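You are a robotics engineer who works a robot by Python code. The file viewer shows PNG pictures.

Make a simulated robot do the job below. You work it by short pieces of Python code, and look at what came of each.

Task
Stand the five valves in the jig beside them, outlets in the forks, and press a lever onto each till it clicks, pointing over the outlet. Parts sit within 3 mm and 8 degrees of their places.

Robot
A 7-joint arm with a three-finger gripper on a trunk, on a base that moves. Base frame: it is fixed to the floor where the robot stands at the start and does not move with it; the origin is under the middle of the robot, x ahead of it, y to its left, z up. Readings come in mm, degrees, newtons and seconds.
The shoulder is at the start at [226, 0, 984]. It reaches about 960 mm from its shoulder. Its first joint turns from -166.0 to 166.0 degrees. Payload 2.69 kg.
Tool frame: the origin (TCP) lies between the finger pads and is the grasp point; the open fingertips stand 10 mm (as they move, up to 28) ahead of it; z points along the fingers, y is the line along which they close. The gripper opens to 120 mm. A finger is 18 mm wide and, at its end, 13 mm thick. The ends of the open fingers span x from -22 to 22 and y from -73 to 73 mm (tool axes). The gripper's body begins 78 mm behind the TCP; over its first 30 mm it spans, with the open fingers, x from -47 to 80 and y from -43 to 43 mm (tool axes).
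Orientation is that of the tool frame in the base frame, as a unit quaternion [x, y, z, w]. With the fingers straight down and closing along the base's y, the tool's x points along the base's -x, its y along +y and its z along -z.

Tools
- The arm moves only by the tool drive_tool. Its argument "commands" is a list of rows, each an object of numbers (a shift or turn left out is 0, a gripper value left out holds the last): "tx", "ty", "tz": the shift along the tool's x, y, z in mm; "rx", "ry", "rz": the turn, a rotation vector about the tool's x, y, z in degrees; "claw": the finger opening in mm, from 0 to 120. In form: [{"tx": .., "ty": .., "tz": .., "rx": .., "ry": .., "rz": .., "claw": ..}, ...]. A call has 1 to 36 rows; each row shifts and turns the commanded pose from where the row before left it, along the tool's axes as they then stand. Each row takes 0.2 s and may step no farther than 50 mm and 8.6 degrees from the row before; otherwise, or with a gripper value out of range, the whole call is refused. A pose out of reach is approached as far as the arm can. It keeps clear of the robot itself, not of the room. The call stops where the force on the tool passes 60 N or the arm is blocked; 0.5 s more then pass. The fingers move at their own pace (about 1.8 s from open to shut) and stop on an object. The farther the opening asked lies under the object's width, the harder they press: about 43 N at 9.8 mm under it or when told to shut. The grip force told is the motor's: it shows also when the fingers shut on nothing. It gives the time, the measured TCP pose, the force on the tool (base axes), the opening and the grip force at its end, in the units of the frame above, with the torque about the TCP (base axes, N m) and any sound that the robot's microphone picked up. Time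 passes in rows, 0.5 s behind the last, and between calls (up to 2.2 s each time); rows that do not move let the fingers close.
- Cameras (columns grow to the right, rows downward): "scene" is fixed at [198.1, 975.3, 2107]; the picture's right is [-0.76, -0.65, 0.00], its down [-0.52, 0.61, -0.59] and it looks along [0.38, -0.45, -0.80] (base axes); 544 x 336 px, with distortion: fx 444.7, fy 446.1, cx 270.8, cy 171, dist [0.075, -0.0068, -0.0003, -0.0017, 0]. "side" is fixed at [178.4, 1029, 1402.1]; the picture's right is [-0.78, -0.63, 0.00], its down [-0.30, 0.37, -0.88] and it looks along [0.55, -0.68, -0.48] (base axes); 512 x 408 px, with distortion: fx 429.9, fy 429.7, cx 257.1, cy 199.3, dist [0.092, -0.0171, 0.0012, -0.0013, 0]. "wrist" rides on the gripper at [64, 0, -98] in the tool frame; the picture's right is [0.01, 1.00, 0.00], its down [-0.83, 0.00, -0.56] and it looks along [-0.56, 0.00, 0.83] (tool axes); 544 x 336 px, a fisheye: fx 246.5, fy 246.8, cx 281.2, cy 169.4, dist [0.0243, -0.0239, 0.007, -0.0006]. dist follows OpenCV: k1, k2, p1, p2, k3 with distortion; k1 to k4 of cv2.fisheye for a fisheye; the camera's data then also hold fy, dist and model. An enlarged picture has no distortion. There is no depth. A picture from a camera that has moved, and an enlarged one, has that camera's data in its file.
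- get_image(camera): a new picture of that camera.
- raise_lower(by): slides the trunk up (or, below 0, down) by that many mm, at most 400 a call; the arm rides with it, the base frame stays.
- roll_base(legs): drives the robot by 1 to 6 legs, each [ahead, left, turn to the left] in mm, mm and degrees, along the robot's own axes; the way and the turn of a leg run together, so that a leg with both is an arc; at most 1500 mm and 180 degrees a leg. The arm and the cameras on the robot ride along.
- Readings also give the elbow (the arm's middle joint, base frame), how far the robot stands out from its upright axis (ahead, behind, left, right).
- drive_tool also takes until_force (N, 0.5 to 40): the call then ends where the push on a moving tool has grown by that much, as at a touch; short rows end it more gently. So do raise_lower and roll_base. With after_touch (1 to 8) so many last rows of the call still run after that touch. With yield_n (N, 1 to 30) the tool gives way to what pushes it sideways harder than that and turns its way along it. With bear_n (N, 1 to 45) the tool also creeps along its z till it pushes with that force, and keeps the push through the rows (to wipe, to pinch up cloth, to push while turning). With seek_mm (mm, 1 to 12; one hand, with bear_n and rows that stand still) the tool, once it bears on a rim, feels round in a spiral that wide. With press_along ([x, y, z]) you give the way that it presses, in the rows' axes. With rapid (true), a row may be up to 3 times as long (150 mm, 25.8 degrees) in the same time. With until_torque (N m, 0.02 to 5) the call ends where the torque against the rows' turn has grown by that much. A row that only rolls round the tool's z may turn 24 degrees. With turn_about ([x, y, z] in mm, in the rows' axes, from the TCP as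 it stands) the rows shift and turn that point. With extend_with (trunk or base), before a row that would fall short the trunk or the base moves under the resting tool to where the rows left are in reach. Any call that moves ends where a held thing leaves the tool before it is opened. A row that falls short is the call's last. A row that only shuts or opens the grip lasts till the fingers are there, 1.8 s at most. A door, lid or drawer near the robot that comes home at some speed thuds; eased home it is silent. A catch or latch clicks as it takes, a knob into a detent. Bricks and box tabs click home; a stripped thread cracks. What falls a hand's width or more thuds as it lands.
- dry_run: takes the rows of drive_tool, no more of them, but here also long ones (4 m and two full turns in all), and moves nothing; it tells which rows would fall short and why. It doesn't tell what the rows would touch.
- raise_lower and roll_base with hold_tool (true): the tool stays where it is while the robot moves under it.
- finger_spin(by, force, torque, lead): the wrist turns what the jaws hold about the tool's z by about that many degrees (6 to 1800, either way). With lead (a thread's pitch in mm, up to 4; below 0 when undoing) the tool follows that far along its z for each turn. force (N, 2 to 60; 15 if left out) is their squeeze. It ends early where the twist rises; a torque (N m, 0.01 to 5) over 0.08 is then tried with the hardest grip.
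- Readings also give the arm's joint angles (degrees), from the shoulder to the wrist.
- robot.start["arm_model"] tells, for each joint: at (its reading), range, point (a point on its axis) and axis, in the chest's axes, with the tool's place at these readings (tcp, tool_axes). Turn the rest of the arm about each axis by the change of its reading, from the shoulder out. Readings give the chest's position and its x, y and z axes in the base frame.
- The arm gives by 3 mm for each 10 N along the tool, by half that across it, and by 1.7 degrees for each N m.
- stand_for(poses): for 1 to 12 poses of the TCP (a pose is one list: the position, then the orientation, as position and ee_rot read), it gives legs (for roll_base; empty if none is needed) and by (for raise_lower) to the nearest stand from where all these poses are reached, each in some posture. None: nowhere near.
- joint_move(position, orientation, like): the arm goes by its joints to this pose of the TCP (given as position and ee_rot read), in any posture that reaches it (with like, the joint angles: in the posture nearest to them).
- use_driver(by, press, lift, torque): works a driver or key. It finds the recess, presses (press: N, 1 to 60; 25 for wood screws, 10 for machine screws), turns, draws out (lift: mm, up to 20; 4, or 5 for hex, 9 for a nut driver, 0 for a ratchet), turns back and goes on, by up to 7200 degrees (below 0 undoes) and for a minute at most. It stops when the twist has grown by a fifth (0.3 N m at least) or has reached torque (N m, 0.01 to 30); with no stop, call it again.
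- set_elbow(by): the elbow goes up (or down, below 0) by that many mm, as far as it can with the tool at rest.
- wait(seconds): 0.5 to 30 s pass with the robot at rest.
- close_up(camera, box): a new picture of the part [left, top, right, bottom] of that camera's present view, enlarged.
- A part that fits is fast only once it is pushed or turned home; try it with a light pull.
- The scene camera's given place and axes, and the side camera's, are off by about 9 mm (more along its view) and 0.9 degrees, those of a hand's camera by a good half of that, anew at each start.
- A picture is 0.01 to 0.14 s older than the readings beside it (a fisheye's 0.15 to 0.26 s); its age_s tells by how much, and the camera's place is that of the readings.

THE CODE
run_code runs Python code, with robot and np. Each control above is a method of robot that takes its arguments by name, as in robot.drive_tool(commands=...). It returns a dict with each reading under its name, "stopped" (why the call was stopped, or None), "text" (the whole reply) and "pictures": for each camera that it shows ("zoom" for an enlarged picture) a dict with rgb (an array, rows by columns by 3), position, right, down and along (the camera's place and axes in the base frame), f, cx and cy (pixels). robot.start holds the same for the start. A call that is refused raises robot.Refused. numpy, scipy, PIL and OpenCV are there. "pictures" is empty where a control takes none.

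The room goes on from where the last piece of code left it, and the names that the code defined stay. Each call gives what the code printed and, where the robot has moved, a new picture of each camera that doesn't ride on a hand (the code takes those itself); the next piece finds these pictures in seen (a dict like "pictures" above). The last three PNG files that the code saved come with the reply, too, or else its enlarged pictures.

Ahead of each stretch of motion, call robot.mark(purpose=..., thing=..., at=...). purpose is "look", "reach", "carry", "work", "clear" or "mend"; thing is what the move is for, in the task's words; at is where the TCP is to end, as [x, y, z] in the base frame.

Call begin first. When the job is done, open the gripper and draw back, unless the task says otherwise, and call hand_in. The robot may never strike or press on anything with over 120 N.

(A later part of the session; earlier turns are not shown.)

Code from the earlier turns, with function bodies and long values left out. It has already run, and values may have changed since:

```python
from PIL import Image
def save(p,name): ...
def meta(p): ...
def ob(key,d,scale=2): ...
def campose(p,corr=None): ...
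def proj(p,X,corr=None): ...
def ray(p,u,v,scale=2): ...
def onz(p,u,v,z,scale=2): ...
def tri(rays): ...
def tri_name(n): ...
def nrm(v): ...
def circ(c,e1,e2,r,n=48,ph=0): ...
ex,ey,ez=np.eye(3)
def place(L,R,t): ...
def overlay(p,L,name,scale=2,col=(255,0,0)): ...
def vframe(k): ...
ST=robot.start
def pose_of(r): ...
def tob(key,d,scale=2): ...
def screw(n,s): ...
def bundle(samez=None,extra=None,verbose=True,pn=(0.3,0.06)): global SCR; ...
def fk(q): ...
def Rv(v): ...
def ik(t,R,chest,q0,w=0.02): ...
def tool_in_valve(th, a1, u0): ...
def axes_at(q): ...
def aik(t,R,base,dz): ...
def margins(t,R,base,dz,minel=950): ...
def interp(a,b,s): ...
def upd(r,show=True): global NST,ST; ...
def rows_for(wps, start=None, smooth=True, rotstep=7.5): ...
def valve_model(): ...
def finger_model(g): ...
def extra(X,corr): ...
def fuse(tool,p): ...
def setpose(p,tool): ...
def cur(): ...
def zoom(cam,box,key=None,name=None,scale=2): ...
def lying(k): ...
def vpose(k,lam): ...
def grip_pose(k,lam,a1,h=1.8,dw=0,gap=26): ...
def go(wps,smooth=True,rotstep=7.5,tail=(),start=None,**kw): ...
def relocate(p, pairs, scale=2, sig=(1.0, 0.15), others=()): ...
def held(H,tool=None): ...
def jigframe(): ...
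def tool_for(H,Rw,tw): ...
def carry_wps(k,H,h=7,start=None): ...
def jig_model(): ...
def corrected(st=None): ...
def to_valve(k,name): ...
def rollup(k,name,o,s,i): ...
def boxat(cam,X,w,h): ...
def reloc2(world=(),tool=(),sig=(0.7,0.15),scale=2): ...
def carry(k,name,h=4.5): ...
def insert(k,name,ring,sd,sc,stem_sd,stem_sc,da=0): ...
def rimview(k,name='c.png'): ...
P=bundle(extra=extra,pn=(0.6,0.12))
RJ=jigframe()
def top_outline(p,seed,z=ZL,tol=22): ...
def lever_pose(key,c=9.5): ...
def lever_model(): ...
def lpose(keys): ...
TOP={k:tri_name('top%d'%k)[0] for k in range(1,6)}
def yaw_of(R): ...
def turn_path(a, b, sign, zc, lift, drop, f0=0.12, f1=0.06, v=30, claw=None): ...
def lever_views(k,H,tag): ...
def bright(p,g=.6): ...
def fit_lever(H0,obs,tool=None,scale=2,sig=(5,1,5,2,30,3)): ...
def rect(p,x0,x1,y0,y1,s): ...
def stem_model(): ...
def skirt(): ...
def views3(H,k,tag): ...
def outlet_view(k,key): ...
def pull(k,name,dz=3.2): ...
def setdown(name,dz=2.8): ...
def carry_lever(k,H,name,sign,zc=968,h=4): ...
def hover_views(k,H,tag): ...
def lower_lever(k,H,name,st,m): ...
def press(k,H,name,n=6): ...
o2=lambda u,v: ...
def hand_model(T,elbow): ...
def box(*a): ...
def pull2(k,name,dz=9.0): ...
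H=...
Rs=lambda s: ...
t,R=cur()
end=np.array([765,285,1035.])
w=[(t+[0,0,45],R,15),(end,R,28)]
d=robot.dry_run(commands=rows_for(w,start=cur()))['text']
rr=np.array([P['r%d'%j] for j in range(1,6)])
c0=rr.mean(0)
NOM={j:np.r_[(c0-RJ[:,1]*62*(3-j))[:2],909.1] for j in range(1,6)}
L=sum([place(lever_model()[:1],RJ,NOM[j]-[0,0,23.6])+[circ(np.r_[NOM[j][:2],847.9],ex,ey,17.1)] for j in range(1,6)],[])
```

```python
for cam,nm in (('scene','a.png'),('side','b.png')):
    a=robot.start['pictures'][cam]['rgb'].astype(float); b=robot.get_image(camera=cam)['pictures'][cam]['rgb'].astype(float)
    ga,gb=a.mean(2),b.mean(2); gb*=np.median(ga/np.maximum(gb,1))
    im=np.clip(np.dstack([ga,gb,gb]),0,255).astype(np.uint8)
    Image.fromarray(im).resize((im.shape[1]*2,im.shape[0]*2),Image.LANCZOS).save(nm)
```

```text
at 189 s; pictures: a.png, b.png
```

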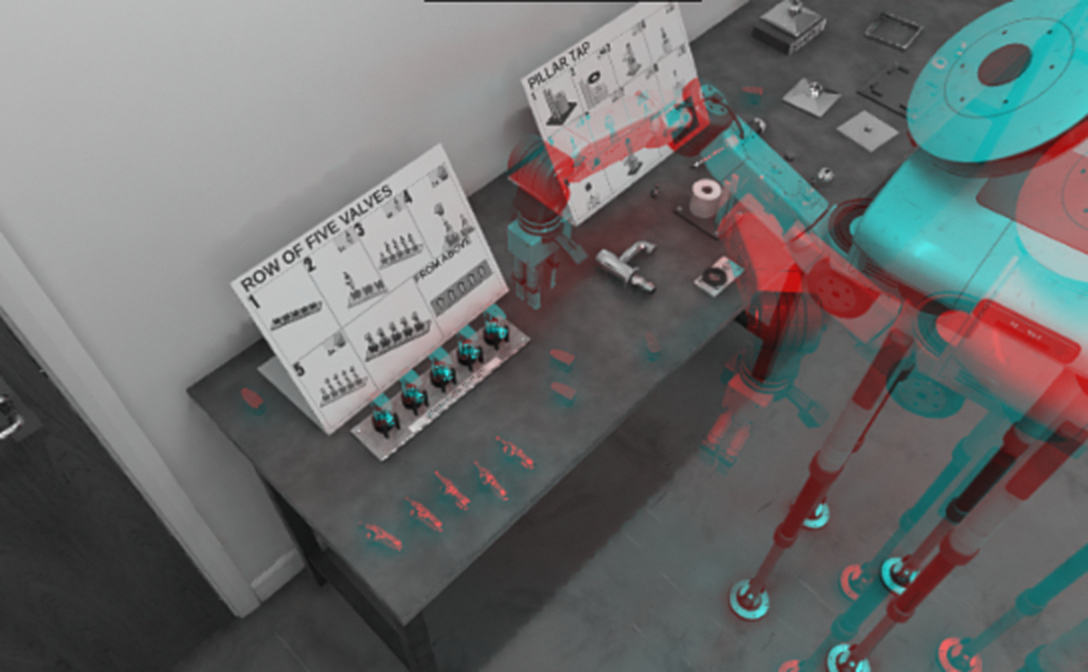

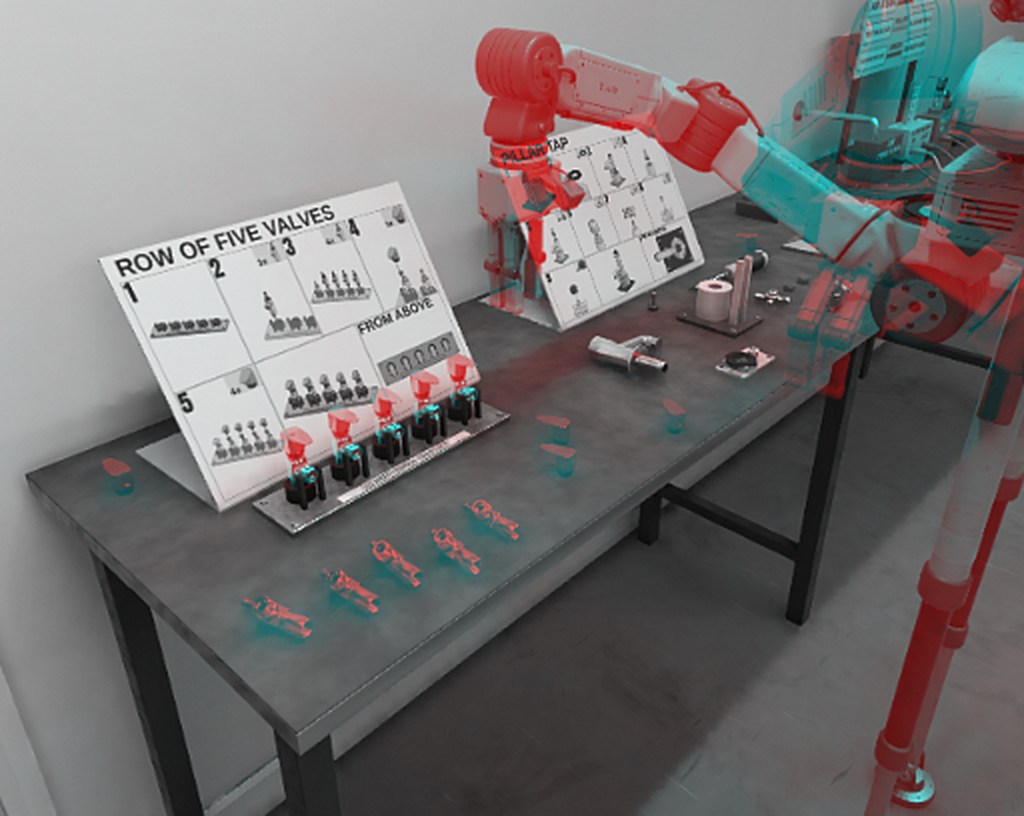

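Request:
hand_in()

```text
Handed in.
```

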